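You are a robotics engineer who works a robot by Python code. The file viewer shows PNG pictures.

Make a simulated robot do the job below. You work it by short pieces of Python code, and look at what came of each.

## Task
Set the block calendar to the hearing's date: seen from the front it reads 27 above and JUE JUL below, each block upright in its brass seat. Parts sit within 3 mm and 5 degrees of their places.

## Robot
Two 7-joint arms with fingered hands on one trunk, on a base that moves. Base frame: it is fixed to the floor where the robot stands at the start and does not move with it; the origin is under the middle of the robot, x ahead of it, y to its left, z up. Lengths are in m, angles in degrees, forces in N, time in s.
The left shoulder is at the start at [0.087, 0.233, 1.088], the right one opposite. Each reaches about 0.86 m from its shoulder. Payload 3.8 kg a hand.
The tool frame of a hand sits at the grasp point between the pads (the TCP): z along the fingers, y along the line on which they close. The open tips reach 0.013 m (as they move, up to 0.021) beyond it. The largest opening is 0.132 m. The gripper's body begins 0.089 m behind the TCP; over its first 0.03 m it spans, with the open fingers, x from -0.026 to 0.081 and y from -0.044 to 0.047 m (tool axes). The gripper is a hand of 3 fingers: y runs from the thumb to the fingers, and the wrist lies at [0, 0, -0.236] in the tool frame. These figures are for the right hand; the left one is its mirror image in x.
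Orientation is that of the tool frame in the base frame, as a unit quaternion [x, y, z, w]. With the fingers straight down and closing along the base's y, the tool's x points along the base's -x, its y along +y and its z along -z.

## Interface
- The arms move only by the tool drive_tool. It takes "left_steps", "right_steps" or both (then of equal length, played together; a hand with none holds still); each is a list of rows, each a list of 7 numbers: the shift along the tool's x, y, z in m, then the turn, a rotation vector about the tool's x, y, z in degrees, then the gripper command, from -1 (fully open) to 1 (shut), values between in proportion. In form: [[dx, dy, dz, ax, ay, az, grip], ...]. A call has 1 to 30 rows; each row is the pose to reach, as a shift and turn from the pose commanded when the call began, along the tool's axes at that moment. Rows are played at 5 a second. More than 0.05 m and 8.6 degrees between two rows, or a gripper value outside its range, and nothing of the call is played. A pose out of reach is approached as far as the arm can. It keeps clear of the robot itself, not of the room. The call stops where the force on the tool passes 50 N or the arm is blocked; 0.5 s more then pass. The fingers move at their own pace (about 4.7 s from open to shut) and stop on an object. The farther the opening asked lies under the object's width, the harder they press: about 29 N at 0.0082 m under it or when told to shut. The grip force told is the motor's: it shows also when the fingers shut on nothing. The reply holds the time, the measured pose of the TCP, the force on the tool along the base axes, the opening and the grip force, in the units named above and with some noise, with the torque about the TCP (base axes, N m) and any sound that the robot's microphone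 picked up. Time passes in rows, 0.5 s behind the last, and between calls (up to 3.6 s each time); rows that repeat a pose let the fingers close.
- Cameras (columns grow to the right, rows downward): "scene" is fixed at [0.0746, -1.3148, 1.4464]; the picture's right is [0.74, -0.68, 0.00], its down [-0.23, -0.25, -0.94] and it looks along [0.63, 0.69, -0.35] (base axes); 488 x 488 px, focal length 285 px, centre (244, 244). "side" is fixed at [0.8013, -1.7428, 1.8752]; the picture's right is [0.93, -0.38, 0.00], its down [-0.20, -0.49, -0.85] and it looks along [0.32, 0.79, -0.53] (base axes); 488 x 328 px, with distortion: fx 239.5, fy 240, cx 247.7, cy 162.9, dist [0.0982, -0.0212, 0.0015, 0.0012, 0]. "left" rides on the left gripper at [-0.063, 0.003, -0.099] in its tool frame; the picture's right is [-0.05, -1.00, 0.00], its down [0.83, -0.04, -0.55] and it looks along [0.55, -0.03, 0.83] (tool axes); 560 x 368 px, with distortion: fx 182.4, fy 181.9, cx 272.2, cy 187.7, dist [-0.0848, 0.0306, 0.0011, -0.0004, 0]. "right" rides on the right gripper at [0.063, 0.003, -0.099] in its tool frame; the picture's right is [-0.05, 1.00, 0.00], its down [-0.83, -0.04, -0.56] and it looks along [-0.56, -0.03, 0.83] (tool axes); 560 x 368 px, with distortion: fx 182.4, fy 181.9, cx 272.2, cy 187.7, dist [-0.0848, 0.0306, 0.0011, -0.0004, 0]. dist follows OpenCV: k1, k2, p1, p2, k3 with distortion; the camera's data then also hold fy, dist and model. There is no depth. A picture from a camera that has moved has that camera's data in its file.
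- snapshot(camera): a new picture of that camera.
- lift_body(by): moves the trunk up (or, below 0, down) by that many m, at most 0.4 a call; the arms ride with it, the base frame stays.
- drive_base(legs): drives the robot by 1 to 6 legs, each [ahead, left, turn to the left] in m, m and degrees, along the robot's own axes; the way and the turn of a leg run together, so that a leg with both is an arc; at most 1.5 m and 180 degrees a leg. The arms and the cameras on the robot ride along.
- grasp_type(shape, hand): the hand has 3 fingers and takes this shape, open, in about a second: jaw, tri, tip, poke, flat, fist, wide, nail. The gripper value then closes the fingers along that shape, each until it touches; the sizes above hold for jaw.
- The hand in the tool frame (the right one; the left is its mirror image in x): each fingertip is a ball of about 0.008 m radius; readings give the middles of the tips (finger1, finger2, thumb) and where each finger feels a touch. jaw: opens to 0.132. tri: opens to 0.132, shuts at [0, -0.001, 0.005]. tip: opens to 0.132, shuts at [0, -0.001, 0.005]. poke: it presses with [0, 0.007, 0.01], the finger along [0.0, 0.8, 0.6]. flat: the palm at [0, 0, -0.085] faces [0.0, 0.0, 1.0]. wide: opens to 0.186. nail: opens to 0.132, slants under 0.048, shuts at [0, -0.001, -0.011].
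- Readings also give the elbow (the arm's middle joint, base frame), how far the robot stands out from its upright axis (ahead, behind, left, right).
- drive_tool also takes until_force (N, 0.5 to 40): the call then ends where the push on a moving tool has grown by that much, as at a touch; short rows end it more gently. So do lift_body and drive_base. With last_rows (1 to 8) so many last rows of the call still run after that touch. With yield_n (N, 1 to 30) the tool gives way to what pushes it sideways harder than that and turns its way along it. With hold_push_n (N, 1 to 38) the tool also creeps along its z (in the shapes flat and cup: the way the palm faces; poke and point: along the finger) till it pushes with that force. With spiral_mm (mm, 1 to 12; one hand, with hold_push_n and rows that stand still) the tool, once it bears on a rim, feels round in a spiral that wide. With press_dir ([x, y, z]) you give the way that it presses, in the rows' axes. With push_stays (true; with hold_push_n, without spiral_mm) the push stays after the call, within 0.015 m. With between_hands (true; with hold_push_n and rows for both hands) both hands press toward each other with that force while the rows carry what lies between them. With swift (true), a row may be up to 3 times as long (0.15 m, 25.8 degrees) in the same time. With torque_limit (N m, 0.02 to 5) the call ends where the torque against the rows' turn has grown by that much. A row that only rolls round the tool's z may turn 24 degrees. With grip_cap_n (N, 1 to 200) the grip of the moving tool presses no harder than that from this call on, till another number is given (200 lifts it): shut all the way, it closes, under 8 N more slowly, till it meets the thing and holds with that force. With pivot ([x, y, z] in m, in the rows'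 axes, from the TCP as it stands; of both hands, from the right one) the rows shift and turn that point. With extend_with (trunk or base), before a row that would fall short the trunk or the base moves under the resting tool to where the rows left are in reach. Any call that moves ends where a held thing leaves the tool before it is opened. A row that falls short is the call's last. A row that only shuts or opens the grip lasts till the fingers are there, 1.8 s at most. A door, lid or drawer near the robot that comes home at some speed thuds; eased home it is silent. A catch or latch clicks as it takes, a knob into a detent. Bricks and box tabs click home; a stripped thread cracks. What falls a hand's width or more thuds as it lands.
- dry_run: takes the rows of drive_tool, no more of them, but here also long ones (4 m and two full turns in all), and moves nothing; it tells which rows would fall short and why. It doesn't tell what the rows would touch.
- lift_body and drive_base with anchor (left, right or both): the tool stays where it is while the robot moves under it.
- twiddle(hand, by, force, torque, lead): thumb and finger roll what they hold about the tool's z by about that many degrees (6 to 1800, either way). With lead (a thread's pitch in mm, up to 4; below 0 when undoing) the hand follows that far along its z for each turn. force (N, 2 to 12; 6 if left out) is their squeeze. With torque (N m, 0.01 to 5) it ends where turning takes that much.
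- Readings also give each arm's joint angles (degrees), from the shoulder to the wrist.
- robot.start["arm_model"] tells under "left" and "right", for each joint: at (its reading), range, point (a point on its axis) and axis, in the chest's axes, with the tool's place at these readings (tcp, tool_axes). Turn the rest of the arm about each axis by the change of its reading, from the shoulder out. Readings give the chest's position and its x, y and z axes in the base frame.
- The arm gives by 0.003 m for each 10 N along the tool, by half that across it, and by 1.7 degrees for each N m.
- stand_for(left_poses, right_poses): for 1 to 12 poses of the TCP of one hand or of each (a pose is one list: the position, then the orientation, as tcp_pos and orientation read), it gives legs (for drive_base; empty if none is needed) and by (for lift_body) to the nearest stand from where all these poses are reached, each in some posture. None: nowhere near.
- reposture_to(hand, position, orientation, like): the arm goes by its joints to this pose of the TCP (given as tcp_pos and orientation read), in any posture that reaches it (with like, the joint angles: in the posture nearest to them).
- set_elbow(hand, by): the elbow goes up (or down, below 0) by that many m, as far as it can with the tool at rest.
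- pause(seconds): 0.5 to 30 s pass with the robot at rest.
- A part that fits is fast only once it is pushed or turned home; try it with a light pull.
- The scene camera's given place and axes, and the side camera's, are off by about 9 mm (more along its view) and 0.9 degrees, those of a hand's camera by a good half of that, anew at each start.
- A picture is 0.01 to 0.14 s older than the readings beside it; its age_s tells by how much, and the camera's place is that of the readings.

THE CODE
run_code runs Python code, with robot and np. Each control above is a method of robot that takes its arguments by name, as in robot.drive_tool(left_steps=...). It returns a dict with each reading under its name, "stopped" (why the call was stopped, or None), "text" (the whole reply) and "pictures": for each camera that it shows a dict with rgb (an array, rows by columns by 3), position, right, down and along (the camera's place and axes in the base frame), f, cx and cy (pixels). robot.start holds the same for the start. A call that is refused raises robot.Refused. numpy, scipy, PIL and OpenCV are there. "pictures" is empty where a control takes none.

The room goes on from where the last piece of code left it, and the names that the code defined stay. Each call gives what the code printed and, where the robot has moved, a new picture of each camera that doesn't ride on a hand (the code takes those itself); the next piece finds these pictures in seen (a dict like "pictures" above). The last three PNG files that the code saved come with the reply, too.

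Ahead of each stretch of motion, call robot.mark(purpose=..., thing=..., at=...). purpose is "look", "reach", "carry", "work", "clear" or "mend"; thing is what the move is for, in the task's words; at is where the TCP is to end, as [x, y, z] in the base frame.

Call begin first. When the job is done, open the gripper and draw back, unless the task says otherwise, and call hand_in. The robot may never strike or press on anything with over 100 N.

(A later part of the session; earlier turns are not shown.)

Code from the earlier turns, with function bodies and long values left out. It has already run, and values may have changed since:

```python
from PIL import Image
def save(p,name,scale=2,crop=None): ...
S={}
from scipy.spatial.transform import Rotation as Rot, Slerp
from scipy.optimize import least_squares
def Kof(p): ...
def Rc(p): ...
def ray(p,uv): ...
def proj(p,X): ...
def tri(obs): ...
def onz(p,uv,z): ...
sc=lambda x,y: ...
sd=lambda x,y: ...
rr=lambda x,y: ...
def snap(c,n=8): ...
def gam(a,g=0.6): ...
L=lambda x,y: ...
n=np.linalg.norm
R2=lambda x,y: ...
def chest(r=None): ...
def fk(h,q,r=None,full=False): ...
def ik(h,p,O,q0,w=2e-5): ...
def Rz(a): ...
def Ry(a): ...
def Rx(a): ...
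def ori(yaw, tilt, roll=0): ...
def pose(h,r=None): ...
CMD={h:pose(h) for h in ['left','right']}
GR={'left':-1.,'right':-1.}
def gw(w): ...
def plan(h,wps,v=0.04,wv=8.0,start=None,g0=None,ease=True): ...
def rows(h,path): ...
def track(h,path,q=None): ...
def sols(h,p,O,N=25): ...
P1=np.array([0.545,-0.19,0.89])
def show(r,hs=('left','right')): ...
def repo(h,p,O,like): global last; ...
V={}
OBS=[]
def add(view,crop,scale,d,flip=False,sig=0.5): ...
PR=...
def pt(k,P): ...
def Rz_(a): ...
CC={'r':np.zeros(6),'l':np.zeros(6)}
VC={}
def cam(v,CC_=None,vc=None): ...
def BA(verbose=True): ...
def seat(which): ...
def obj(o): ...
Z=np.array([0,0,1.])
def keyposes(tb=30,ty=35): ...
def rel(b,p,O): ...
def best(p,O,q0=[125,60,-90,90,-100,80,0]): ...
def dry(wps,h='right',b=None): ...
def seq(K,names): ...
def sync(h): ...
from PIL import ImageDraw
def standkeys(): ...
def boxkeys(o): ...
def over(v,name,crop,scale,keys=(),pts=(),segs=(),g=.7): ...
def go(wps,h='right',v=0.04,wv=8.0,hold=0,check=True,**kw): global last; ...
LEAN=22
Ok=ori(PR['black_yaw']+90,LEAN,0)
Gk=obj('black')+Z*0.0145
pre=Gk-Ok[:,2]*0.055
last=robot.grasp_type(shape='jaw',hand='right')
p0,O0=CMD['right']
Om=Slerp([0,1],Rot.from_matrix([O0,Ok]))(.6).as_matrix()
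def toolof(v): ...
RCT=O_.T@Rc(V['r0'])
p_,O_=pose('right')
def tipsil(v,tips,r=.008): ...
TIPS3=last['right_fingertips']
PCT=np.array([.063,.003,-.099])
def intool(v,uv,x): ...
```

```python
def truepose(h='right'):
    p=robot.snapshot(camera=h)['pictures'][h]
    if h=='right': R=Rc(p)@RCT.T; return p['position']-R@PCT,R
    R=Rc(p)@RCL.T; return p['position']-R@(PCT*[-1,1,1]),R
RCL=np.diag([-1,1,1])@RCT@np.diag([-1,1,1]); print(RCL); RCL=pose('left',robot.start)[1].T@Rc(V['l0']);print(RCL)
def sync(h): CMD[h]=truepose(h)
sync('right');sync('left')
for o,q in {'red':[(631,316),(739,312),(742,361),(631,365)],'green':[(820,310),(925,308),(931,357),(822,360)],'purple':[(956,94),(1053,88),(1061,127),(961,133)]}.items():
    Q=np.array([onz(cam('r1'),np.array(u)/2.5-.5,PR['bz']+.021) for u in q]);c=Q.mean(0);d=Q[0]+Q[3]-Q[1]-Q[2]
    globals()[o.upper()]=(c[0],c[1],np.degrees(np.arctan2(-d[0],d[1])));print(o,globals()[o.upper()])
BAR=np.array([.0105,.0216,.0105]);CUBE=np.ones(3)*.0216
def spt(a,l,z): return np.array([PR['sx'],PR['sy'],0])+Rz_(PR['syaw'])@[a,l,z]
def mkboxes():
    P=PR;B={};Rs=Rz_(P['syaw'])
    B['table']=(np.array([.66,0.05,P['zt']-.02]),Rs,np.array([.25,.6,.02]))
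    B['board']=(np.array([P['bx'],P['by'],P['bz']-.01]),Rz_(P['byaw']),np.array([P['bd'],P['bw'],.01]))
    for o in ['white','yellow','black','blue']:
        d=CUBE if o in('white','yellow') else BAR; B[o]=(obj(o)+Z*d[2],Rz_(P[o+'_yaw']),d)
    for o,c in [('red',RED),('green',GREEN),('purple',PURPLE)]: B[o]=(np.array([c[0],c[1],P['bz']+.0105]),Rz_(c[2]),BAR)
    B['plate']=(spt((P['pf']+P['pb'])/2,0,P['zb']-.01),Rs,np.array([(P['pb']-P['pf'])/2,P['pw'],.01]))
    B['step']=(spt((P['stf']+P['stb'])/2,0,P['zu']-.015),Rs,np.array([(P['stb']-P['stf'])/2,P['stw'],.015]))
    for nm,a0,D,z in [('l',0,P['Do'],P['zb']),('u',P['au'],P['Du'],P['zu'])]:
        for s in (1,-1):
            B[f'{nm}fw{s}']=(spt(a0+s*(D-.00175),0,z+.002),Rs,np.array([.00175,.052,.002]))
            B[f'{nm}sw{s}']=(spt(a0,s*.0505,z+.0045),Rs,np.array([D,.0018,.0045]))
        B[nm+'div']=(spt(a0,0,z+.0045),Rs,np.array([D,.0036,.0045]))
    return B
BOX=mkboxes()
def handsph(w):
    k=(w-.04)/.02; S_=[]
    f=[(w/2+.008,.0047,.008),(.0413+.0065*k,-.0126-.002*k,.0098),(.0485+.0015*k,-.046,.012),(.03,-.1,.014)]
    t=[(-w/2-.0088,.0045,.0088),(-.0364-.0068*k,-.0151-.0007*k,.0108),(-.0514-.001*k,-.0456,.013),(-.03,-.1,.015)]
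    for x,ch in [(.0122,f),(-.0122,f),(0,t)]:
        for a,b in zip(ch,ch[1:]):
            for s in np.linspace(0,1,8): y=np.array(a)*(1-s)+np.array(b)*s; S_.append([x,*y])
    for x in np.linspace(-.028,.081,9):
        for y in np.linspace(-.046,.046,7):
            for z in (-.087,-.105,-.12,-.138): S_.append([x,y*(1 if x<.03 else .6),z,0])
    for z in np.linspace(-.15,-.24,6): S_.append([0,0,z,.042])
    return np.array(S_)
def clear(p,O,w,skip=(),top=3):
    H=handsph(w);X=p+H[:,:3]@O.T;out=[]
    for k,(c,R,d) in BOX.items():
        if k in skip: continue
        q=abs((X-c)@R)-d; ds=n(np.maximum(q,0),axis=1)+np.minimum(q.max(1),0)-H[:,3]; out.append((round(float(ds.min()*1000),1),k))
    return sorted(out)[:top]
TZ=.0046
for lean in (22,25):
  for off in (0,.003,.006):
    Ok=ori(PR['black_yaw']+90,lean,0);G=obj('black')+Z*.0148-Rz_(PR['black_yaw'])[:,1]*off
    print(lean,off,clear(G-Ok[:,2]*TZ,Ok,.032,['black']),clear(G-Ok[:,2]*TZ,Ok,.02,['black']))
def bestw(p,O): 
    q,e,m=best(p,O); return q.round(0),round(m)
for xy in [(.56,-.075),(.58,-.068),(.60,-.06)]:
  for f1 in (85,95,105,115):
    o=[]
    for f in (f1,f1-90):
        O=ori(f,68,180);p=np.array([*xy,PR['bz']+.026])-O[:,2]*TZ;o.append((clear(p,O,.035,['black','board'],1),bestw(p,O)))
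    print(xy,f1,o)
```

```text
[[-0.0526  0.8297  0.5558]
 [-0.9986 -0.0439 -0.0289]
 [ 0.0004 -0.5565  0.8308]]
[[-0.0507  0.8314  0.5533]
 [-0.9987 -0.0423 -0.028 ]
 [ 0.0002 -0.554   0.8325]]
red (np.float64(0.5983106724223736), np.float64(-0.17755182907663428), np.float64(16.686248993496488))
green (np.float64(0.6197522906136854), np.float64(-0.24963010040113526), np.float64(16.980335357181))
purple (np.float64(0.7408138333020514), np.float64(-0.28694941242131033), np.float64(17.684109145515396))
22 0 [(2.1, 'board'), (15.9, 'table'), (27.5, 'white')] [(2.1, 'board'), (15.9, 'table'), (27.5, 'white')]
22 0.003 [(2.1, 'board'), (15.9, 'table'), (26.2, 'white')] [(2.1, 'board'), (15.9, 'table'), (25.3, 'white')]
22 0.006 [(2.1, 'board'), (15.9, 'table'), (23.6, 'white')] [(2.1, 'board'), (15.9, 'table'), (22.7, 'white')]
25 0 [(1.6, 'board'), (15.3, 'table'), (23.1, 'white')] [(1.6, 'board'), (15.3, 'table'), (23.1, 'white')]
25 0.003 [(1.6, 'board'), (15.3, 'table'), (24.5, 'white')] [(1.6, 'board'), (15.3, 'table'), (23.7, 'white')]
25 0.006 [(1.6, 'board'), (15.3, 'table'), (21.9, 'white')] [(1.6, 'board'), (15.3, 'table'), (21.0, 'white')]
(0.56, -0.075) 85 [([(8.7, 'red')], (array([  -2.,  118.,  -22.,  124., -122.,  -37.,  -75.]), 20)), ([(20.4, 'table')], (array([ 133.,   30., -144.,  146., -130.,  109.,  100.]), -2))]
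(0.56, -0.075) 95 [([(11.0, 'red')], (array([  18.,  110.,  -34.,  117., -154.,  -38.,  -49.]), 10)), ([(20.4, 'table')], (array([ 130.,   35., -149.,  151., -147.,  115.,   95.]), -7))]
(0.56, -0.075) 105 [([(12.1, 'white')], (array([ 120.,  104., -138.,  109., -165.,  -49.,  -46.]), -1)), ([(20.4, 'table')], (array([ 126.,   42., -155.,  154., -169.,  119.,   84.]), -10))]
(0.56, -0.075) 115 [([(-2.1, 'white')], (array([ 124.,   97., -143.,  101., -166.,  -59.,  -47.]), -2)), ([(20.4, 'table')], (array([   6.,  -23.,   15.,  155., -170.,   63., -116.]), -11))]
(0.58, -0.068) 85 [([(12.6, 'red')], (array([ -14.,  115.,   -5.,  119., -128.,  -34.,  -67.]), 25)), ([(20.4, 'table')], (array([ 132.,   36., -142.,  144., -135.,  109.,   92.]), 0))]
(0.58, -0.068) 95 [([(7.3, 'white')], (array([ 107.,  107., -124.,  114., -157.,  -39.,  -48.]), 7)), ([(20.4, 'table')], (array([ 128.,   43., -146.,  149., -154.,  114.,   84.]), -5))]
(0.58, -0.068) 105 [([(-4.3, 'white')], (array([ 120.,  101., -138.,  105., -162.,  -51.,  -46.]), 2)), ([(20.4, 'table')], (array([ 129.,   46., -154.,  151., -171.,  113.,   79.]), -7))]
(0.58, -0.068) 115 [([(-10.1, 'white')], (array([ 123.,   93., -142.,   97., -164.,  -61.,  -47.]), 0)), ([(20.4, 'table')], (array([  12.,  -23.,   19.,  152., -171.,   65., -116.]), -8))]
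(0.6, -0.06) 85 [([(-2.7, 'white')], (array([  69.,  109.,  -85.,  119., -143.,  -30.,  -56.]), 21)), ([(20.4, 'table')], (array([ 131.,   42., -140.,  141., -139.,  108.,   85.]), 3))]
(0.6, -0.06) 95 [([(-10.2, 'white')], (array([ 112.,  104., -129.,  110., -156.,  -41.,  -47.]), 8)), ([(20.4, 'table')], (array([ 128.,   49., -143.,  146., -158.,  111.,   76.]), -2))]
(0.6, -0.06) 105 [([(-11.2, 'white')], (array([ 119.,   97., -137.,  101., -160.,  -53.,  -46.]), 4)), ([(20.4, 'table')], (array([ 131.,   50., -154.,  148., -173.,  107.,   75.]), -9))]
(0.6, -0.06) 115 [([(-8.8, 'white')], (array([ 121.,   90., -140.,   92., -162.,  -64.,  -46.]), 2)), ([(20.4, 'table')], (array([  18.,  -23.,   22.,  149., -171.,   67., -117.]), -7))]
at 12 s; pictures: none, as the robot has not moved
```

```python
for uv,z in [((570,290),.8),((750,40),.8),((55,22),.8),((570,268),.82),((752,3),.82)]: print(onz(cam('r2'),np.array(uv)/2.5,z))
x=onz(cam('r2'),np.array((1200,60))/2.5,.799);print('far edge',x,x@Rz_(17)[:,0])
c0=onz(cam('r2'),np.array((572,295))/2.5,.8)
TRAY=(c0+Rz_(17)@[.1,.14,.01],Rz_(17),np.array([.1,.14,.012]))
BOX['tray']=TRAY
cand=[]
for x in np.arange(.56,.86,.03):
  for y in np.arange(-.14,.16,.03):
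    q=(np.array([x,y,0])-BOX['board'][0])@BOX['board'][1]; m=(abs(q[:2])-BOX['board'][2][:2]).max()
    if abs(m)<.018: continue
    z=PR['bz'] if m<0 else PR['zt']
    for f1 in (60,75,90,105,120):
        cl=[]
        for f in (f1,f1-90):
            O=ori(f,66,180);p=np.array([x,y,z+.027])-O[:,2]*TZ;cl.append(clear(p,O,.036,['black']+(['board'] if m<0 else ['table']),1)[0])
        if min(cl)[0]>8: cand.append((x,y,z,f1,cl))
print(len(cand));res=[]
for x,y,z,f1,cl in cand:
    o=[]
    for f in (f1,f1-90):
        O=ori(f,66,180);p=np.array([x,y,z+.027])-O[:,2]*TZ;q,e,m=best(p,O,[90,70,-60,90,-130,60,0]);o.append((m if e<.002 else -50,q.round(0)))
    res.append((round(min(o[0][0],o[1][0])),round(x,2),round(y,2),f1,cl,o[0][1],o[1][1]))
res.sort(key=lambda r:-r[0])
for r_ in res[:25]: print(*r_)
```

```text
[0.6529 0.1692 0.8   ]
[0.8278 0.2134 0.8   ]
[0.5576 0.4992 0.8   ]
[0.6563 0.1647 0.82  ]
[0.8246 0.212  0.82  ]
far edge [0.9735 0.0302 0.799 ] 0.9398159562002745
97
30 0.8 0.13 75 [(44.8, 'board'), (13.5, 'tray')] [ 109.   68. -115.   74. -131.  -24.  -40.] [ 118.   32. -117.   70. -133.   83.   37.]
30 0.83 0.13 60 [(45.5, 'board'), (15.6, 'tray')] [  84.   68.  -73.   80. -111.    5.  -73.] [ 111.   17. -112.   32. -126.   84.   23.]
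29 0.8 0.1 75 [(34.1, 'board'), (23.4, 'tray')] [ 108.   71. -116.   76. -132.  -26.  -40.] [ 119.   37. -118.   78. -135.   84.   40.]
29 0.83 0.1 60 [(40.5, 'white'), (21.5, 'tray')] [ 89.  73. -83.  82. -93.  -1. -86.] [ 114.   25. -114.   48. -126.   86.   31.]
28 0.77 0.13 75 [(35.4, 'board'), (10.6, 'tray')] [ 107.   72. -110.   83. -126.  -18.  -49.] [ 120.   32. -118.   76. -131.   87.   41.]
28 0.83 0.07 60 [(31.5, 'white'), (36.1, 'tray')] [  90.   77.  -88.   84. -113.   -5.  -64.] [ 115.   32. -116.   58. -126.   87.   35.]
28 0.83 0.1 75 [(50.2, 'board'), (28.9, 'tray')] [ 108.   67. -119.   66. -135.  -32.  -33.] [ 117.   37. -117.   71. -135.   80.   36.]
28 0.83 0.13 75 [(55.9, 'board'), (15.6, 'tray')] [ 109.   63. -119.   64. -135.  -30.  -32.] [ 117.   31. -116.   63. -134.   79.   33.]
27 0.77 0.1 75 [(30.5, 'board'), (17.5, 'usw1')] [ 106.   75. -112.   85. -128.  -20.  -48.] [ 121.   37. -119.   84. -133.   88.   44.]
27 0.8 0.07 75 [(27.2, 'board'), (25.9, 'udiv')] [ 108.   75. -117.   78. -134.  -28.  -40.] [ 120.   42. -119.   84. -137.   85.   42.]
27 0.83 0.01 60 [(27.1, 'board'), (32.3, 'board')] [  95.   84. -100.   86. -118.  -14.  -57.] [ 117.   42. -118.   74. -130.   88.   41.]
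27 0.83 0.04 60 [(26.8, 'white'), (43.9, 'board')] [  94.   81.  -96.   86. -114.  -10.  -62.] [ 116.   37. -117.   67. -128.   88.   38.]
27 0.83 0.07 75 [(44.7, 'board'), (39.9, 'udiv')] [ 108.   71. -120.   68. -136.  -34.  -34.] [ 118.   42. -118.   78. -137.   81.   39.]
26 0.77 0.04 75 [(14.7, 'white'), (8.2, 'board')] [ 106.   82. -115.   88. -133.  -25.  -46.] [ 121.   46. -121.   96. -138.   89.   48.]
26 0.77 0.07 75 [(21.4, 'white'), (12.5, 'udiv')] [ 106.   79. -113.   87. -130.  -23.  -47.] [ 121.   41. -120.   90. -135.   89.   47.]
26 0.8 0.13 60 [(35.6, 'board'), (13.2, 'tray')] [  65.   62.  -41.   87. -120.   21.  -79.] [ 115.   20. -116.   46. -123.   89.   32.]
26 0.83 -0.08 60 [(24.8, 'board'), (15.5, 'board')] [  96.   92. -107.   85. -129.  -25.  -47.] [ 117.   57. -120.   90. -136.   89.   45.]
26 0.83 -0.05 60 [(24.9, 'board'), (21.1, 'board')] [  96.   90. -106.   86. -125.  -21.  -50.] [ 117.   52. -119.   85. -134.   89.   44.]
26 0.83 -0.02 60 [(25.0, 'board'), (25.2, 'board')] [  96.   87. -103.   87. -122.  -18.  -53.] [ 117.   47. -118.   80. -132.   89.   43.]
25 0.8 0.04 75 [(25.0, 'board'), (19.9, 'board')] [ 107.   78. -118.   79. -136.  -30.  -40.] [ 120.   47. -120.   90. -139.   85.   44.]
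25 0.8 0.07 60 [(23.7, 'white'), (31.7, 'tray')] [  67.   76.  -55.   92. -115.    8.  -74.] [ 118.   32. -119.   67. -124.   90.   41.]
25 0.8 0.1 60 [(34.3, 'board'), (16.7, 'tray')] [  64.   68.  -45.   90. -117.   16.  -79.] [ 117.   27. -118.   57. -123.   90.   37.]
25 0.83 -0.11 60 [(17.4, 'yellow'), (11.7, 'board')] [  96.   95. -110.   84. -131.  -29.  -44.] [ 116.   62. -120.   94. -139.   88.   46.]
25 0.83 0.04 75 [(39.3, 'board'), (34.3, 'board')] [ 107.   74. -120.   69. -138.  -36.  -34.] [ 119.   46. -120.   84. -139.   81.   41.]
24 0.77 0.13 60 [(35.4, 'board'), (10.5, 'tray')] [  55.   55.  -26.   94. -128.   31.  -82.] [ 119.   21. -119.   55. -119.   91.   38.]
at 12 s; pictures: none, as the robot has not moved
```

```python
Ok=ori(PR['black_yaw']+90,22,0);G=obj('black')+Z*.0148-Rz_(PR['black_yaw'])[:,1]*.003;Pk=G-Ok[:,2]*TZ
robot.mark(purpose='reach',thing='JUE block',at=Pk.tolist())
def run(path,h='right',check=True,**kw):
    global last
    for i in range(0,len(path),30):
        ch=path[i:i+30]; rw=rows(h,ch)
        if check:
            t=robot.dry_run(**{h+'_steps':rw})['text']
            if 'every row is in reach' not in t: print('NOT MOVED',i,t); return None
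        last=robot.drive_tool(**{h+'_steps':rw},**kw)
        GR[h]=ch[-1][2]
        if last['stopped']: sync(h); break
        CMD[h]=(ch[-1][0],ch[-1][1])
    p,O=truepose(h)
    print('t',last['clock'],'stopped:',last['stopped'],'| true',p,'dp',((p-path[-1][0])*1000).round(1),'drot',Rot.from_matrix(O@path[-1][1].T).as_rotvec(degrees=True).round(2),'F',last[h+'_wrist_force'],'w',last[h+'_grip_width'],'gf',last[h+'_grip_force'],'q',last[h+'_joint angles'])
    print('tips',last[h+'_fingertips'],[l for l in last['text'].split('\n') if l.split(':')[0] not in robot.start])
    return last
path=plan('right',[(Pk,Ok,gw(.032))],v=.015)+[(Pk,Ok,gw(.014))]*2
r=run(path,grip_cap_n=15)
V['r4']=snap('right')
over('r4','r.png',(0,0,560,368),2.5,boxkeys('black')+boxkeys('white')+standkeys())
```

```text
t 14.3 stopped: None | true [ 0.6269 -0.0847  0.8328] dp [-2.5  0.8  1. ] drot [0.01 0.01 0.24] F [-1.0, 0.1, 2.2] w 0.0192 gf 14.8 q [82.3, 98.8, -65.5, 110.7, -67.8, 58.8, 43.2]
tips [[0.0116, 0.018, 0.0048], [-0.0121, 0.018, 0.0045], [-0.0002, -0.0167, 0.0034]] ['left_mean force: [-0.04, -0.19, -0.31]', 'right_mean force: [-1.02, -0.17, 2.28]', 'right_touch: [[0.0128, 0.0129, 0.0071], [-0.0109, 0.0105, 0.0048], [0.0001, -0.0108, 0.0039]]', "right joints allow a turn about the tool's z of: [130.0, -210.0]"]
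at 14 s; pictures: scene, side, r.png
```

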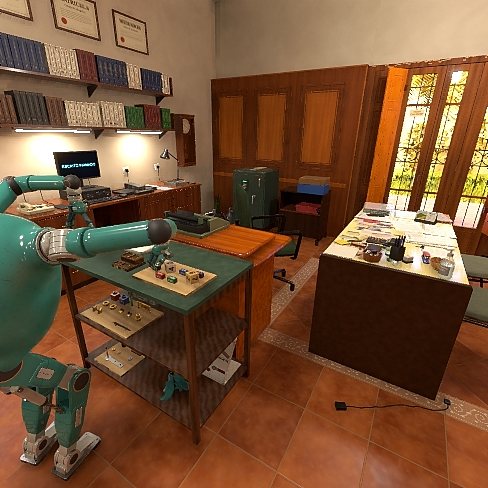

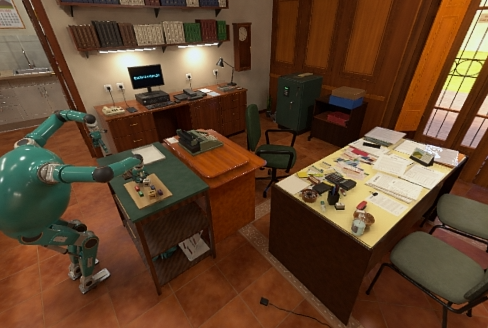

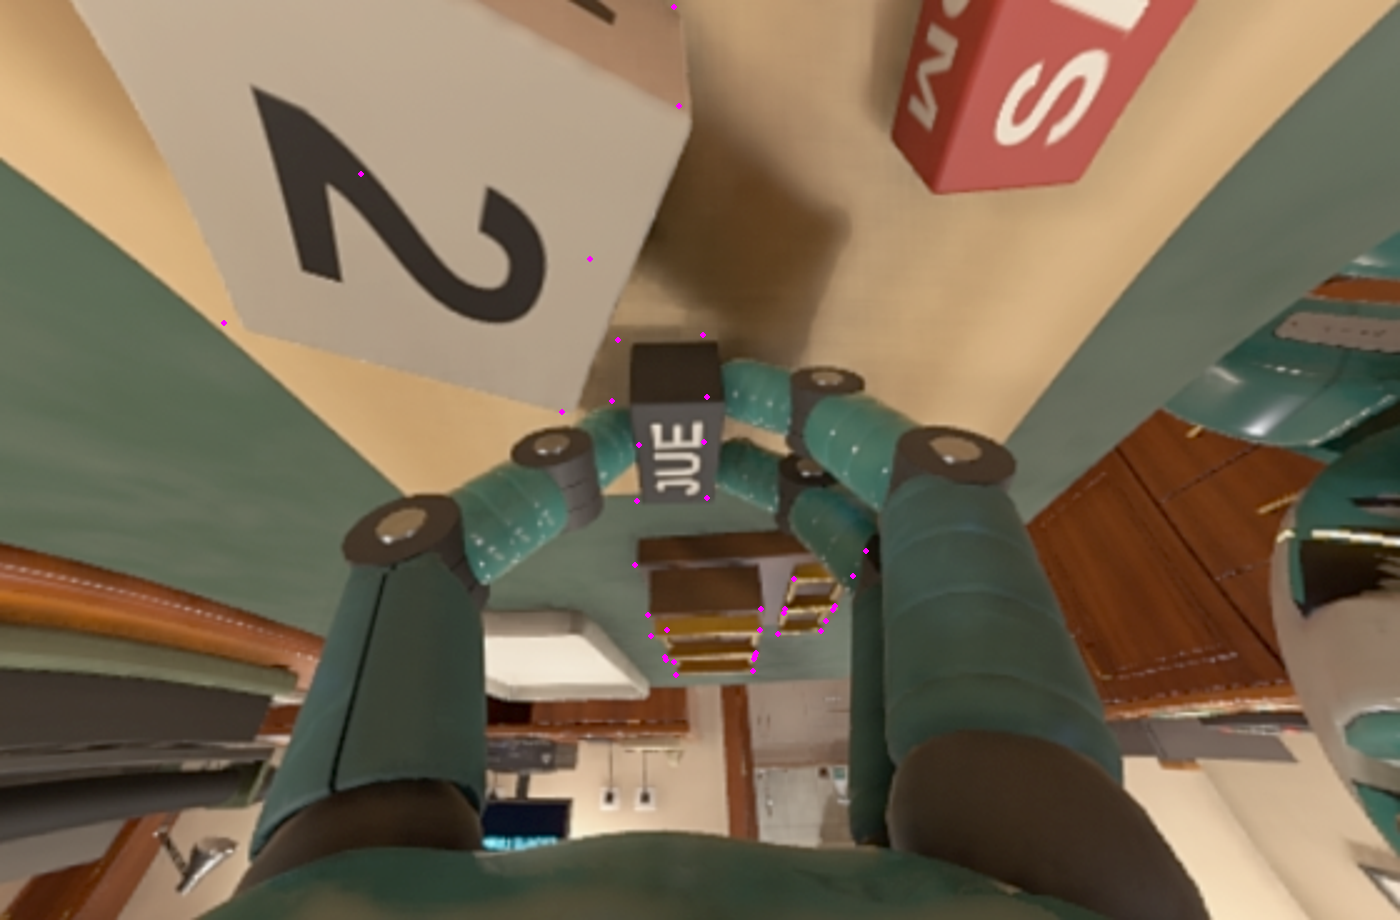

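```python
for i in range(4):
    r=robot.dry_run(right_steps=[[0,0,0,0,0,0,GR['right']]]); print(r.get('right_tcp_pos'),r.get('right_joint angles'),r.get('clock'),truepose()[0])
print(last['right_tcp_pos'],Pk,fk('right',last['right_joint angles'])[0],last['chest position'],last['robot x, y, heading'])
def boxsegs(c,R,d):
    C=lambda s:c+R@(d*np.array(s));o=[]
    for a in (1,-1):
        for b in (1,-1): o+=[(C([1,a,b]),C([-1,a,b])),(C([a,1,b]),C([a,-1,b])),(C([a,b,1]),C([a,b,-1]))]
    return o
bs_=[(pt(('board',1,1),PR),pt(('board',1,0),PR)),(pt(('board',-1,1),PR),pt(('board',-1,0),PR)),(pt(('board',-1,1),PR),pt(('board',1,1),PR))]
over('r3','a.png',(0,0,560,290),2.5,boxkeys('white')+standkeys(),segs=bs_+boxsegs(*BOX['red']))
over('r4','b.png',(0,0,560,290),2.5,boxkeys('white')+standkeys(),segs=bs_+boxsegs(*BOX['red']))
over('r4','c.png',(220,120,350,280),7,boxkeys('white')+standkeys())
```

```text
None None None [ 0.6269 -0.0847  0.8328]
None None None [ 0.6269 -0.0847  0.8328]
None None None [ 0.6269 -0.0847  0.8328]
None None None [ 0.6269 -0.0847  0.8328]
[0.6265, -0.0847, 0.8335] [ 0.6295 -0.0855  0.8318] [ 0.6278 -0.084   0.8317] [0.0934, -0.0285, 1.076] [0.0574, -0.0472, 30.4]
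at 14 s; pictures: scene, side, a.png, b.png, c.png
```

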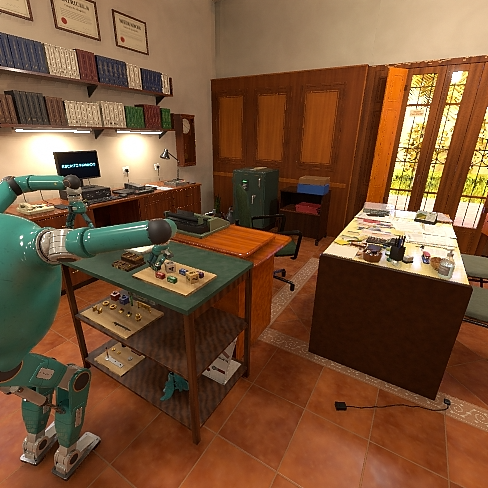

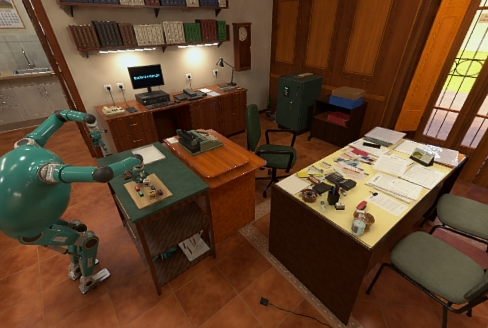

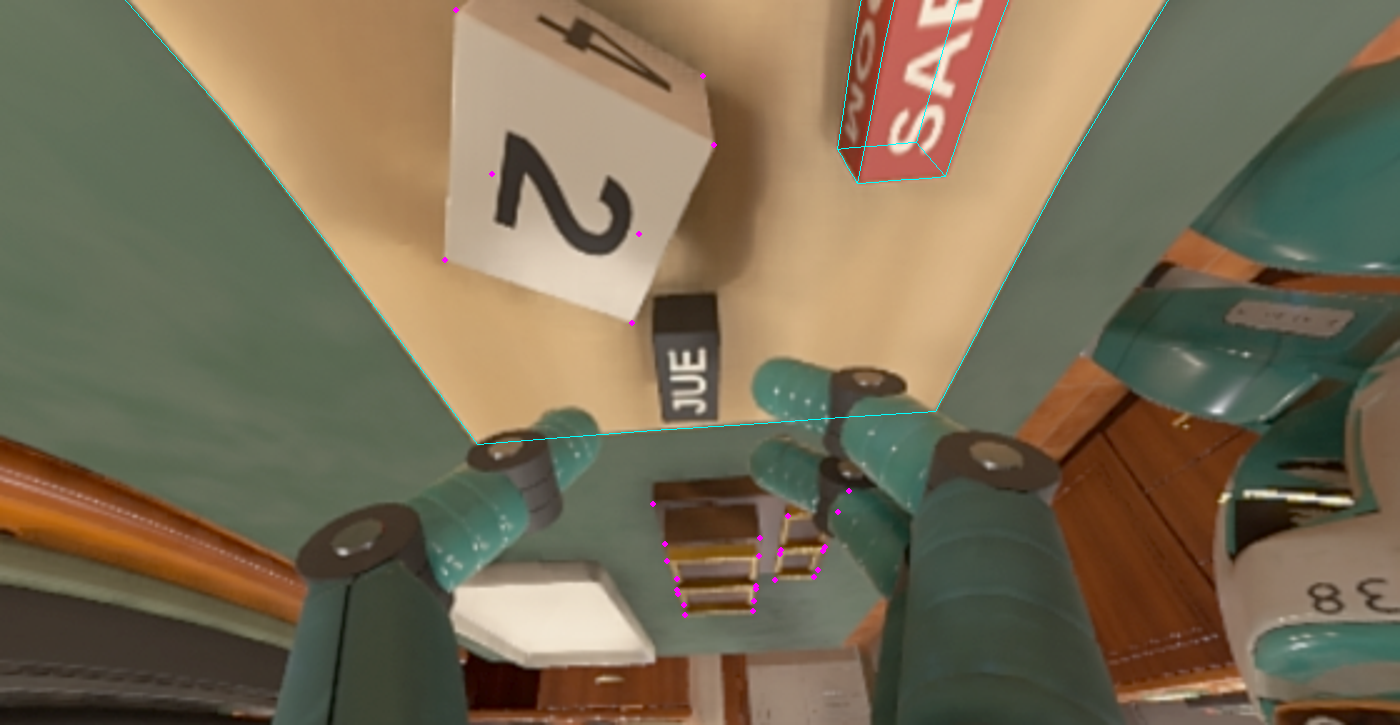

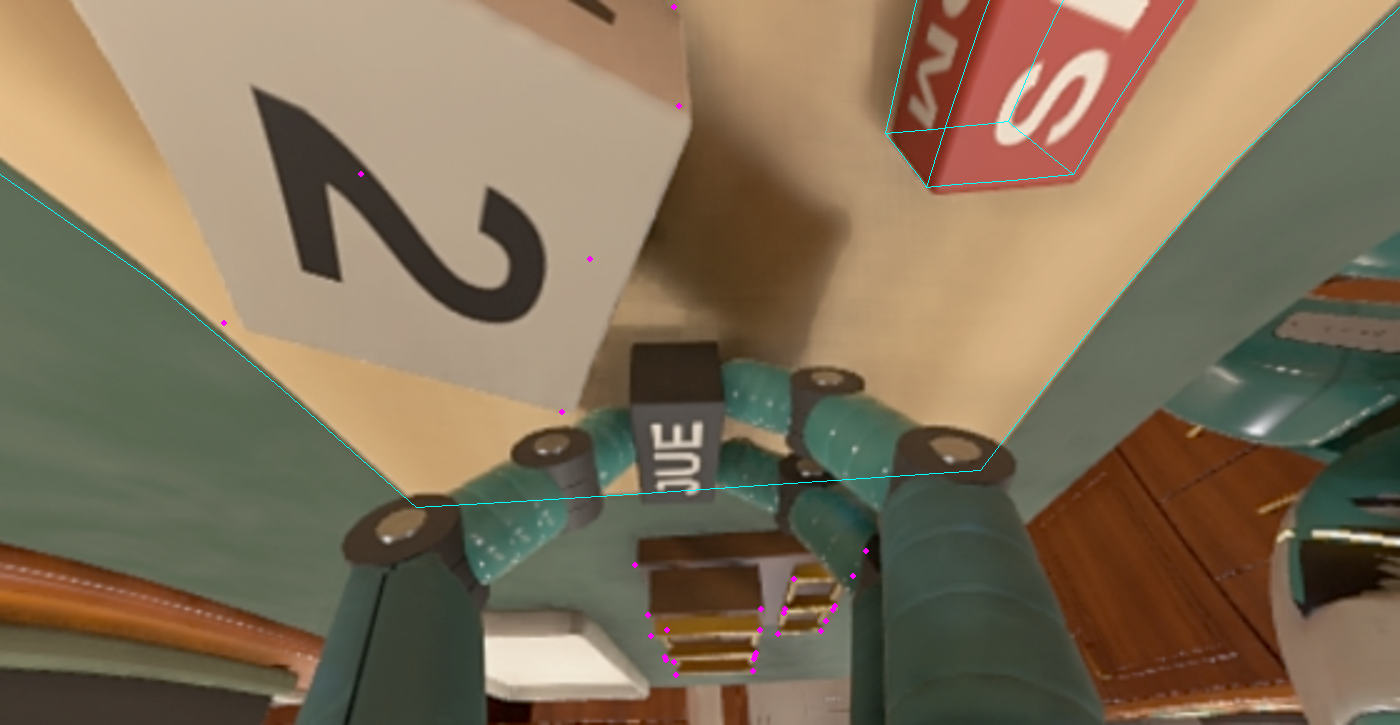

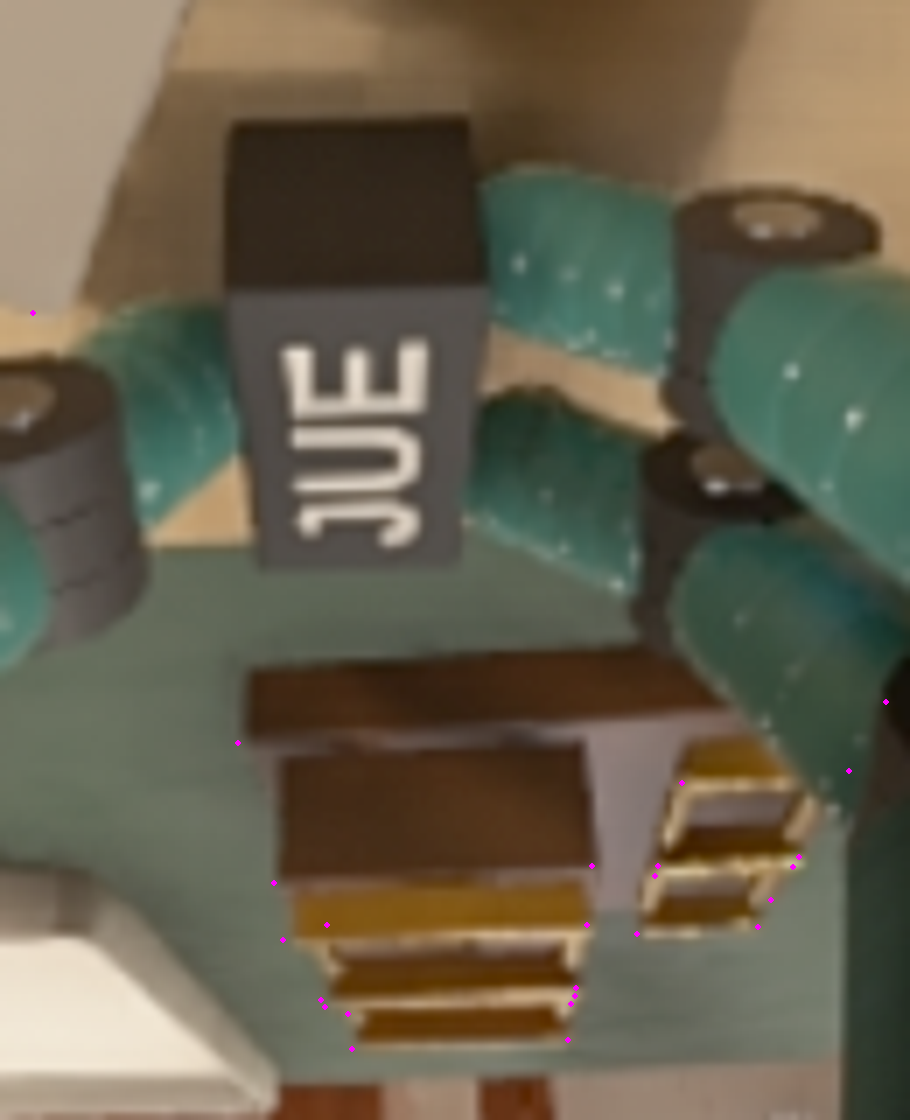

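```python
import inspect
def BA(verbose=True):
    keys=list(PR); views=sorted({o[0] for o in OBS}); p0=np.array([PR[k] for k in keys],float)
    sk=np.array([10. if 'yaw' in k else .02 for k in keys])
    sc_=np.array([.003,.003,.004,.006,.006,.006]); sv=np.array([.001]*3+[.003]*3)
    def un(x):
        P=dict(zip(keys,p0+x[:len(keys)]*sk)); y=x[len(keys):].reshape(-1,6)
        return P,{'r':y[0]*sc_,'l':y[1]*sc_},{v:y[2+i]*sv for i,v in enumerate(views)}
    def f(x,det=False):
        P,C,W_=un(x); res=[];dd=[]
        for v in views:
            ob=[o for o in OBS if o[0]==v]
            e=(proj(cam(v,C,W_[v]),np.array([pt(o[1],P) for o in ob]))-np.array([o[2] for o in ob]))
            res.append((e/np.array([[o[3]] for o in ob])).ravel()); dd+=[(v,o[1],ee) for o,ee in zip(ob,e)]
        e=proj(camtool(C),np.array([t[0] for t in TIPOBS]))-np.array([t[1] for t in TIPOBS]); res.append(e.ravel()/1.2); dd+=[('tip',i,ee) for i,ee in enumerate(e)]
        return dd if det else np.r_[np.concatenate(res),x]
    s=least_squares(f,np.zeros(len(keys)+12+6*len(views)),loss='soft_l1',f_scale=2)
    P,C,W_=un(s.x); PR.update(P);CC.update(C);VC.update(W_)
    sd_=np.sqrt(np.diag(np.linalg.inv(s.jac.T@s.jac)))
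    dd=f(s.x,True); print('rms',np.sqrt(np.mean([e**2 for _,_,e in dd])),[(v,k,e.round(1)) for v,k,e in dd if n(e)>1.3])
    if verbose: print(' '.join(f"{k}={P[k]:.4f}({sd_[i]*sk[i]:.4f})" for i,k in enumerate(keys))); print(CC, sd_[len(keys):len(keys)+12]*np.r_[sc_,sc_])
def camtool(C=None):
    c=(C or CC)['r'];p=dict(V['r0']);p['position']=PCT+RCT@c[:3];R=RCT@Rot.from_rotvec(c[3:]).as_matrix();p['right'],p['down'],p['along']=R.T;return p
def toolof(v):
    c=cam(v);t=camtool();R=Rc(c)@Rc(t).T;return c['position']-R@t['position'],R
px=lambda crop,s,x,y:np.array([crop[0]+x/s-.5,crop[1]+y/s-.5])
TIPOBS=[([.0122,.028,.0047],px((195,105),8,949,407)),([-.0122,.028,.0047],px((195,105),8,934,657)),([0,-.0288,.0045],px((195,105),8,257,566)),
 ([.0122,.074,.0046],px((130,125),4.5,1150,124)),([-.0122,.074,.0046],px((130,125),4.5,1110,263)),([0,-.075,.0035],px((130,125),4.5,140,245))]
add('r4',(220,120),7,{('pl',1,-1,0):(247,673),('pl',1,-1,1):(244,745),('st',1,-1,0):(281,762),('st',1,-1,1):(279,885),('st',-1,-1,0):(584,742),('st',-1,-1,1):(597,868),('uo',1,-1,1):(291,940),('uo',-1,-1,1):(591,925),('uo',1,1,1):(354,1051),('uo',-1,1,1):(571,1044),('lo',1,-1,1):(682,782),('lo',1,1,1):(640,938),('lo',-1,1,1):(761,932),('white',-1,1,1):(77,310)})
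add('r4',(0,0),2.5,{('white',1,1,1):(245,330),('white',-1,-1,1):(692,121)},sig=.8)
PR.update(red_x=RED[0],red_y=RED[1],red_yaw=RED[2])
add('r4',(0,0),2.5,{('red',1,1,0):(892,136),('red',1,1,1):(935,193),('red',-1,1,1):(1079,181)},sig=.6)
add('r3',(0,0),2.5,{('red',1,1,0):(839,149),('red',1,1,1):(858,182),('red',-1,1,1):(947,176)},sig=.6)
add('r1',(0,0),2.5,{('red',1,1,1):(631,315),('red',1,-1,1):(739,312),('red',-1,1,0):(636,383),('red',-1,-1,0):(738,380)},sig=.6)
BA();print({k:(v*1000).round(1) for k,v in VC.items()})
print(toolof('r4')[0]-toolof('r3')[0],Pk-np.array([0.6376,-0.1018,0.8787]))
def fitbox(c,obs,d,p0,R0,sp=.003,sr=.06,sig=.4):
    ks=np.array(list(obs));uv=np.array(list(obs.values()))
    def un(x): return p0+x[:3]*sp,Rot.from_rotvec(x[3:]*sr).as_matrix()@R0
    def f(x):
        p,R=un(x);return np.r_[((proj(c,p+(ks*d)@R.T)-uv)/sig).ravel(),x]
    s=least_squares(f,np.zeros(6));print('fit rms',np.sqrt(np.mean(s.fun[:-6]**2))*sig,'dp',s.x[:3]*sp*1000,'dr',np.degrees(s.x[3:]*sr));return un(s.x)
BAR=np.array([PR['bs'],PR['bl'],PR['bs']])/2;CUBE=np.ones(3)*PR['cube']/2
p,O=toolof('r4')
ob={k:px((220,120),7,*u) for k,u in {(1,-1,-1):(229,122),(-1,-1,-1):(469,116),(1,-1,1):(222,289),(-1,-1,1):(490,285),(1,1,1):(257,572),(-1,1,1):(461,568)}.items()}
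HK=fitbox(camtool(),ob,BAR,O.T@(obj('black')+Z*BAR[2]-p),O.T@Rz_(PR['black_yaw']));print(HK)
print('world',p+O@HK[0],Rot.from_matrix(O@HK[1]).as_euler('ZYX',degrees=True))
```

```text
rms 0.40910966091001755 [('r1', ('st', -1, -1, 0), array([1.6, 0.4])), ('r1', ('pl', -1, -1, 1), array([-1.5, -0.8])), ('r4', ('white', -1, 1, 1), array([-1.8,  1.3])), ('r4', ('white', -1, -1, 1), array([ 1., -1.]))]
bx=0.6598(0.0009) by=-0.1954(0.0008) byaw=16.5853(0.1845) bz=0.8138(0.0009) bw=0.1694(0.0007) bd=0.1094(0.0005) cube=0.0432(0.0002) bl=0.0432(0.0003) bs=0.0210(0.0002) white_x=0.6667(0.0007) white_y=-0.1462(0.0007) white_yaw=-13.4191(0.2237) yellow_x=0.6913(0.0010) yellow_y=-0.3045(0.0010) yellow_yaw=0.1928(0.4705) black_x=0.6276(0.0006) black_y=-0.0811(0.0007) black_yaw=13.9696(0.3656) blue_x=0.6985(0.0009) blue_y=-0.2188(0.0008) blue_yaw=12.5218(0.6749) sx=0.5162(0.0007) sy=0.0711(0.0009) syaw=17.1381(0.1630) zb=0.8150(0.0009) Lo=0.0523(0.0003) Do=0.0148(0.0001) t=0.0037(0.0002) hs=0.0086(0.0003) hf=0.0040(0.0200) dm=0.0036(0.0001) au=0.0599(0.0002) zu=0.8385(0.0009) Du=0.0258(0.0001) Lu=0.0522(0.0003) hu=0.0090(0.0003) stf=0.0324(0.0003) stb=0.0870(0.0004) stw=0.0556(0.0004) pf=-0.0212(0.0003) pb=0.0929(0.0004) pw=0.0615(0.0003) zt=0.8002(0.0010) red_x=0.5976(0.0006) red_y=-0.1780(0.0007) red_yaw=16.5449(0.4734)
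{'r': array([ 0.0021,  0.0046,  0.0007,  0.0032, -0.0015, -0.0008]), 'l': array([ 0.0008, -0.0012, -0.0034, -0.0015,  0.0005,  0.0049])} [0.0004 0.0004 0.0007 0.0019 0.002  0.0025 0.0016 0.0014 0.0015 0.0043 0.0037 0.0039]
{'l0': array([ 0.1, -0. , -0.6,  0.7, -0. ,  1.3]), 'r0': array([ 0.1, -0.2, -0.2,  1. ,  0.2,  0.7]), 'r1': array([ 0.3, -0.3,  0.1, -0.4, -1.8,  1. ]), 'l2': array([ 0. , -0.1,  0.4, -1.1,  0.2, -0.1]), 'r2': array([-0.4,  0.1,  0.3,  0.2, -0.5,  0.5]), 'r3': array([ 0.9,  0.2,  0.4, -0.8,  0.1, -1.4]), 'r4': array([-0.7, -0. , -0.6,  1.7,  1.5, -0.9])}
[-0.009   0.0162 -0.0457] [-0.0081  0.0163 -0.0469]
fit rms 0.26847263541568717 dp [-0.3053  1.3146 -0.9086] dr [ 1.6914 -0.9011  2.1628]
(array([-0.0008,  0.0002,  0.0086]), array([[ 0.0417, -0.9325, -0.3589],
       [-0.9987, -0.05  ,  0.014 ],
       [-0.031 ,  0.3578, -0.9333]]))
world [ 0.6264 -0.0815  0.8253] [11.3254 -0.7372  0.9205]
at 14 s; pictures: none, as the robot has not moved
```

```python
def reloc(v): CMD['right']=toolof(v)
reloc('r4')
BOX=mkboxes();BOX['tray']=TRAY
def toolfor(H,c,R):
    O=R@H[1].T; return c-O@H[0],O
def pathclear(path,skip=()):
    return sorted([(clear(p,O,max(.02,(1-g)/2*.132),skip,1)[0],i) for i,(p,O,g) in enumerate(path)])[:4]
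def mid(O0,O1,s): return Slerp([0,1],Rot.from_matrix([O0,O1]))(s).as_matrix()
hd=lambda f:Rz_(f)[:,0]
F1=76;SP=np.array([.80,.04,PR['zt']+BAR[1]])
RS=np.array([np.cross(Z,hd(F1)),-Z,-hd(F1)]).T
Ps,Os=toolfor(HK,SP,RS)
p0,O0=CMD['right']
path=plan('right',[(p0+Z*.035,O0,None),(np.array([.72,0.0,.885]),mid(O0,Os,.5),None),(Ps+Z*.04,Os,None),(Ps+Z*.005,Os,None)])
print(len(path),pathclear(path,['black']))
robot.mark(purpose='carry',thing='JUE block',at=Ps.tolist())
r=run(path)
if r and not r['stopped']:
    r=run(plan('right',[(Ps-Z*.003,Os,None)],v=.0015,ease=False),until_force=2.0)
    V['r5']=snap('right');save(gam(V['r5']['rgb'],.7),'r.png',2.5)
```

```text
24 [((10.2, 'table'), 23), ((20.3, 'board'), 0), ((26.9, 'white'), 4), ((28.2, 'table'), 22)]
t 19.8 stopped: None | true [0.7969 0.0318 0.8284] dp [-0.7 -0.8 -2.2] drot [ 0.15  0.21 -0.45] F [0.4, -0.4, 0.3] w 0.0181 gf 10.2 q [52.0, 67.2, -27.2, 78.8, -51.9, 31.9, -158.2]
tips [[0.0116, 0.018, 0.0048], [-0.0123, 0.0156, 0.005], [0.0008, -0.0166, 0.004]] ['right_touch: [[0.0127, 0.0118, 0.0054], [-0.0112, 0.01, 0.0048], [0.0002, -0.0105, 0.0042]]', "right joints allow a turn about the tool's z of: [360.0, -20.0]"]
t 21.4 stopped: stopped in row 6 (right hand): the force on the tool changed by as much as was asked; the commanded pose now lies on the row's line, as far along as the tool got | true [0.7973 0.0317 0.8272] dp [-0.3 -0.9  4.6] drot [ 0.09  0.3  -0.36] F [-0.5, 0.4, 0.3] w 0.0182 gf 12.3 q [51.9, 66.9, -27.2, 78.4, -52.0, 32.1, -158.5]
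tips [[0.0116, 0.018, 0.0048], [-0.0123, 0.0156, 0.005], [0.0008, -0.0166, 0.004]] ['right_touch: [[0.0123, 0.0128, 0.0042], [-0.011, 0.0105, 0.0047], [-0.0002, -0.0109, 0.0045]]', "right joints allow a turn about the tool's z of: [360.0, -20.0]", "stopped in row 6 (right hand): the force on the tool changed by as much as was asked; the commanded pose now lies on the row's line, as far along as the tool got"]
at 21 s; pictures: scene, side, r.png
```

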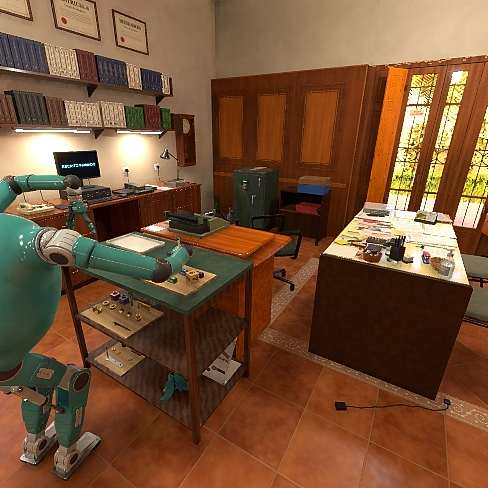

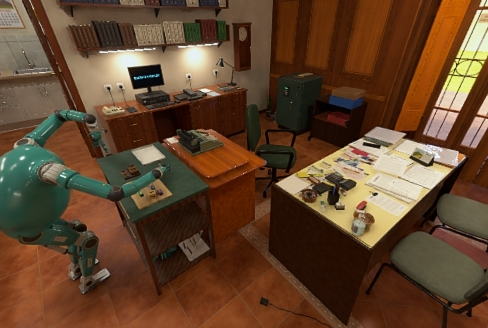

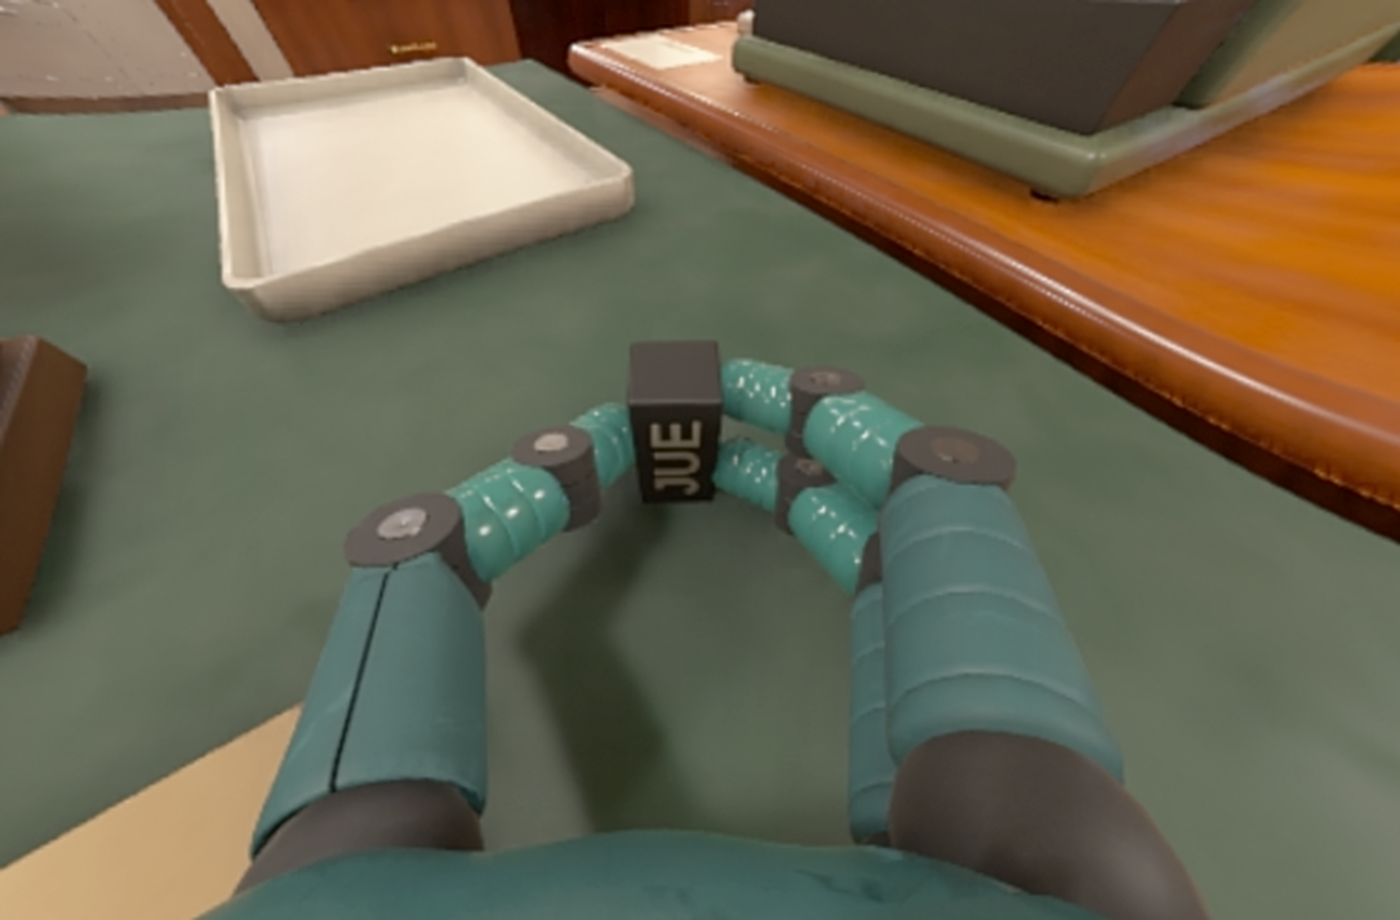

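```python
CMD['right']=(Ps+Z*.0007,Os)
def overtool(v,name,crop,scale,H,d,g=.6):
    p,O=toolof(v); over(v,name,crop,scale,pts=[p+O@(H[0]+H[1]@(d*np.array([a,b,c]))) for a in(1,-1) for b in(1,-1) for c in(1,-1)],g=g)
overtool('r5','a.png',(220,120,330,215),8,HK,BAR)
F2=F1-90
O2=ori(F2,70,180);G2=SP+RS[:,0]*.0052+Z*.0015+RS[:,0]*.0005;P2=G2-O2[:,2]*TZ
p0,O0=CMD['right']
wps=[]
for s in np.linspace(0,1,5)[1:]:
    O=mid(O0,O2,s); loc=(O0.T@(p0-SP))*(1-s)+(O2.T@(P2-SP))*s
    O=Rot.from_rotvec(-O[:,1]*np.radians(8*np.sin(np.pi*s))).as_matrix()@O
    wps.append((SP+O@loc+Z*.003*np.sin(np.pi*s),O,gw(.05 if s<.9 else .04)))
    print(O[:,2])
path=[(p0,O0,gw(.042))]+plan('right',wps,g0=gw(.046))
BOX['black']=(SP,RS,BAR)
print(len(path),pathclear(path,['table']),pathclear(path,['table','black']),pathclear(path))
print(dry(path))
print(track('right',path)[-1])
```

```text
[ 0.5569  0.7059 -0.4378]
[ 0.7676  0.438  -0.4679]
[ 0.8944  0.1241 -0.4297]
[ 0.9118 -0.2273 -0.342 ]
14 [((5.0, 'udiv'), 13), ((7.0, 'usw-1'), 12), ((7.1, 'usw-1'), 11), ((9.5, 'black'), 0)] [((5.0, 'udiv'), 13), ((7.0, 'usw-1'), 12), ((7.1, 'usw-1'), 11), ((10.9, 'white'), 2)] [((3.6, 'table'), 13), ((4.3, 'table'), 12), ((5.6, 'table'), 11), ((6.5, 'table'), 0)]
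every row is in reach
(array([ 101.8443,   49.8878,  -96.3335,   90.9152,   21.6812,  -97.0945, -147.3143]), np.float64(9.615858161523097e-07))
at 21 s; pictures: scene, side, a.png
```

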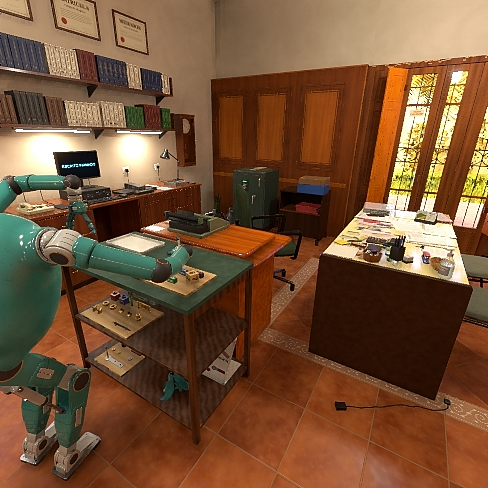

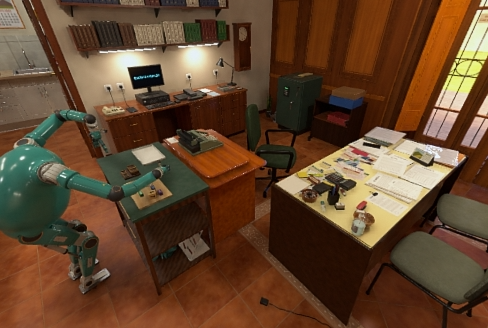

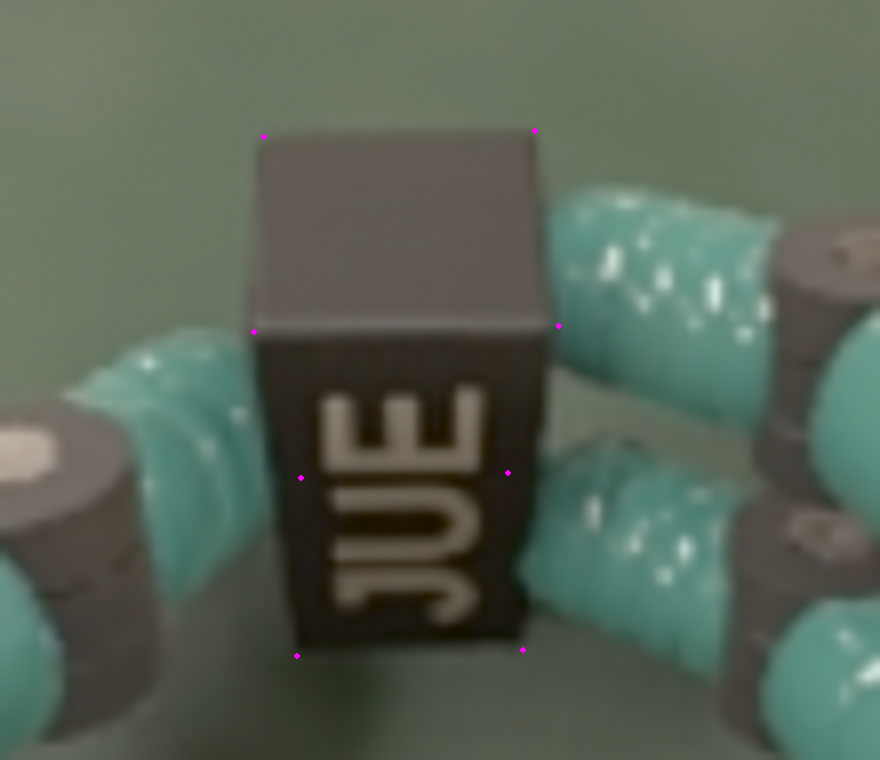

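```python
S['scene']=snap('scene');S['side']=snap('side');V['l5']=snap('left')
p,O,js=fk('right',last['right_joint angles'],full=True)
for c,crop,s in [('scene',(120,232,220,300),12),('side',(112,145,192,205),14)]:
    im=Image.fromarray(gam(S[c]['rgb'],.6)[crop[1]:crop[3],crop[0]:crop[2]]).resize(((crop[2]-crop[0])*s,(crop[3]-crop[1])*s),Image.BICUBIC);d=ImageDraw.Draw(im)
    ref=np.array(sc(1045,303) if c=='scene' else sd(677,443))-proj(S[c],pt(('board',1,-1),PR))[0]
    for X,r_ in [(js[5],.042),(p-O[:,2]*.18,.042),(p,.008)]:
        u=(proj(S[c],X)[0]+ref-crop[:2])*s; R_=r_*S[c]['f']/((X-S[c]['position'])@S[c]['along'])*s
        d.ellipse([u[0]-R_,u[1]-R_,u[0]+R_,u[1]+R_],outline=(255,0,255))
    im.save(c+'.png')
save(V['l5'],'l.png',2)
```

```text
at 21 s; pictures: scene.png, side.png, l.png
```

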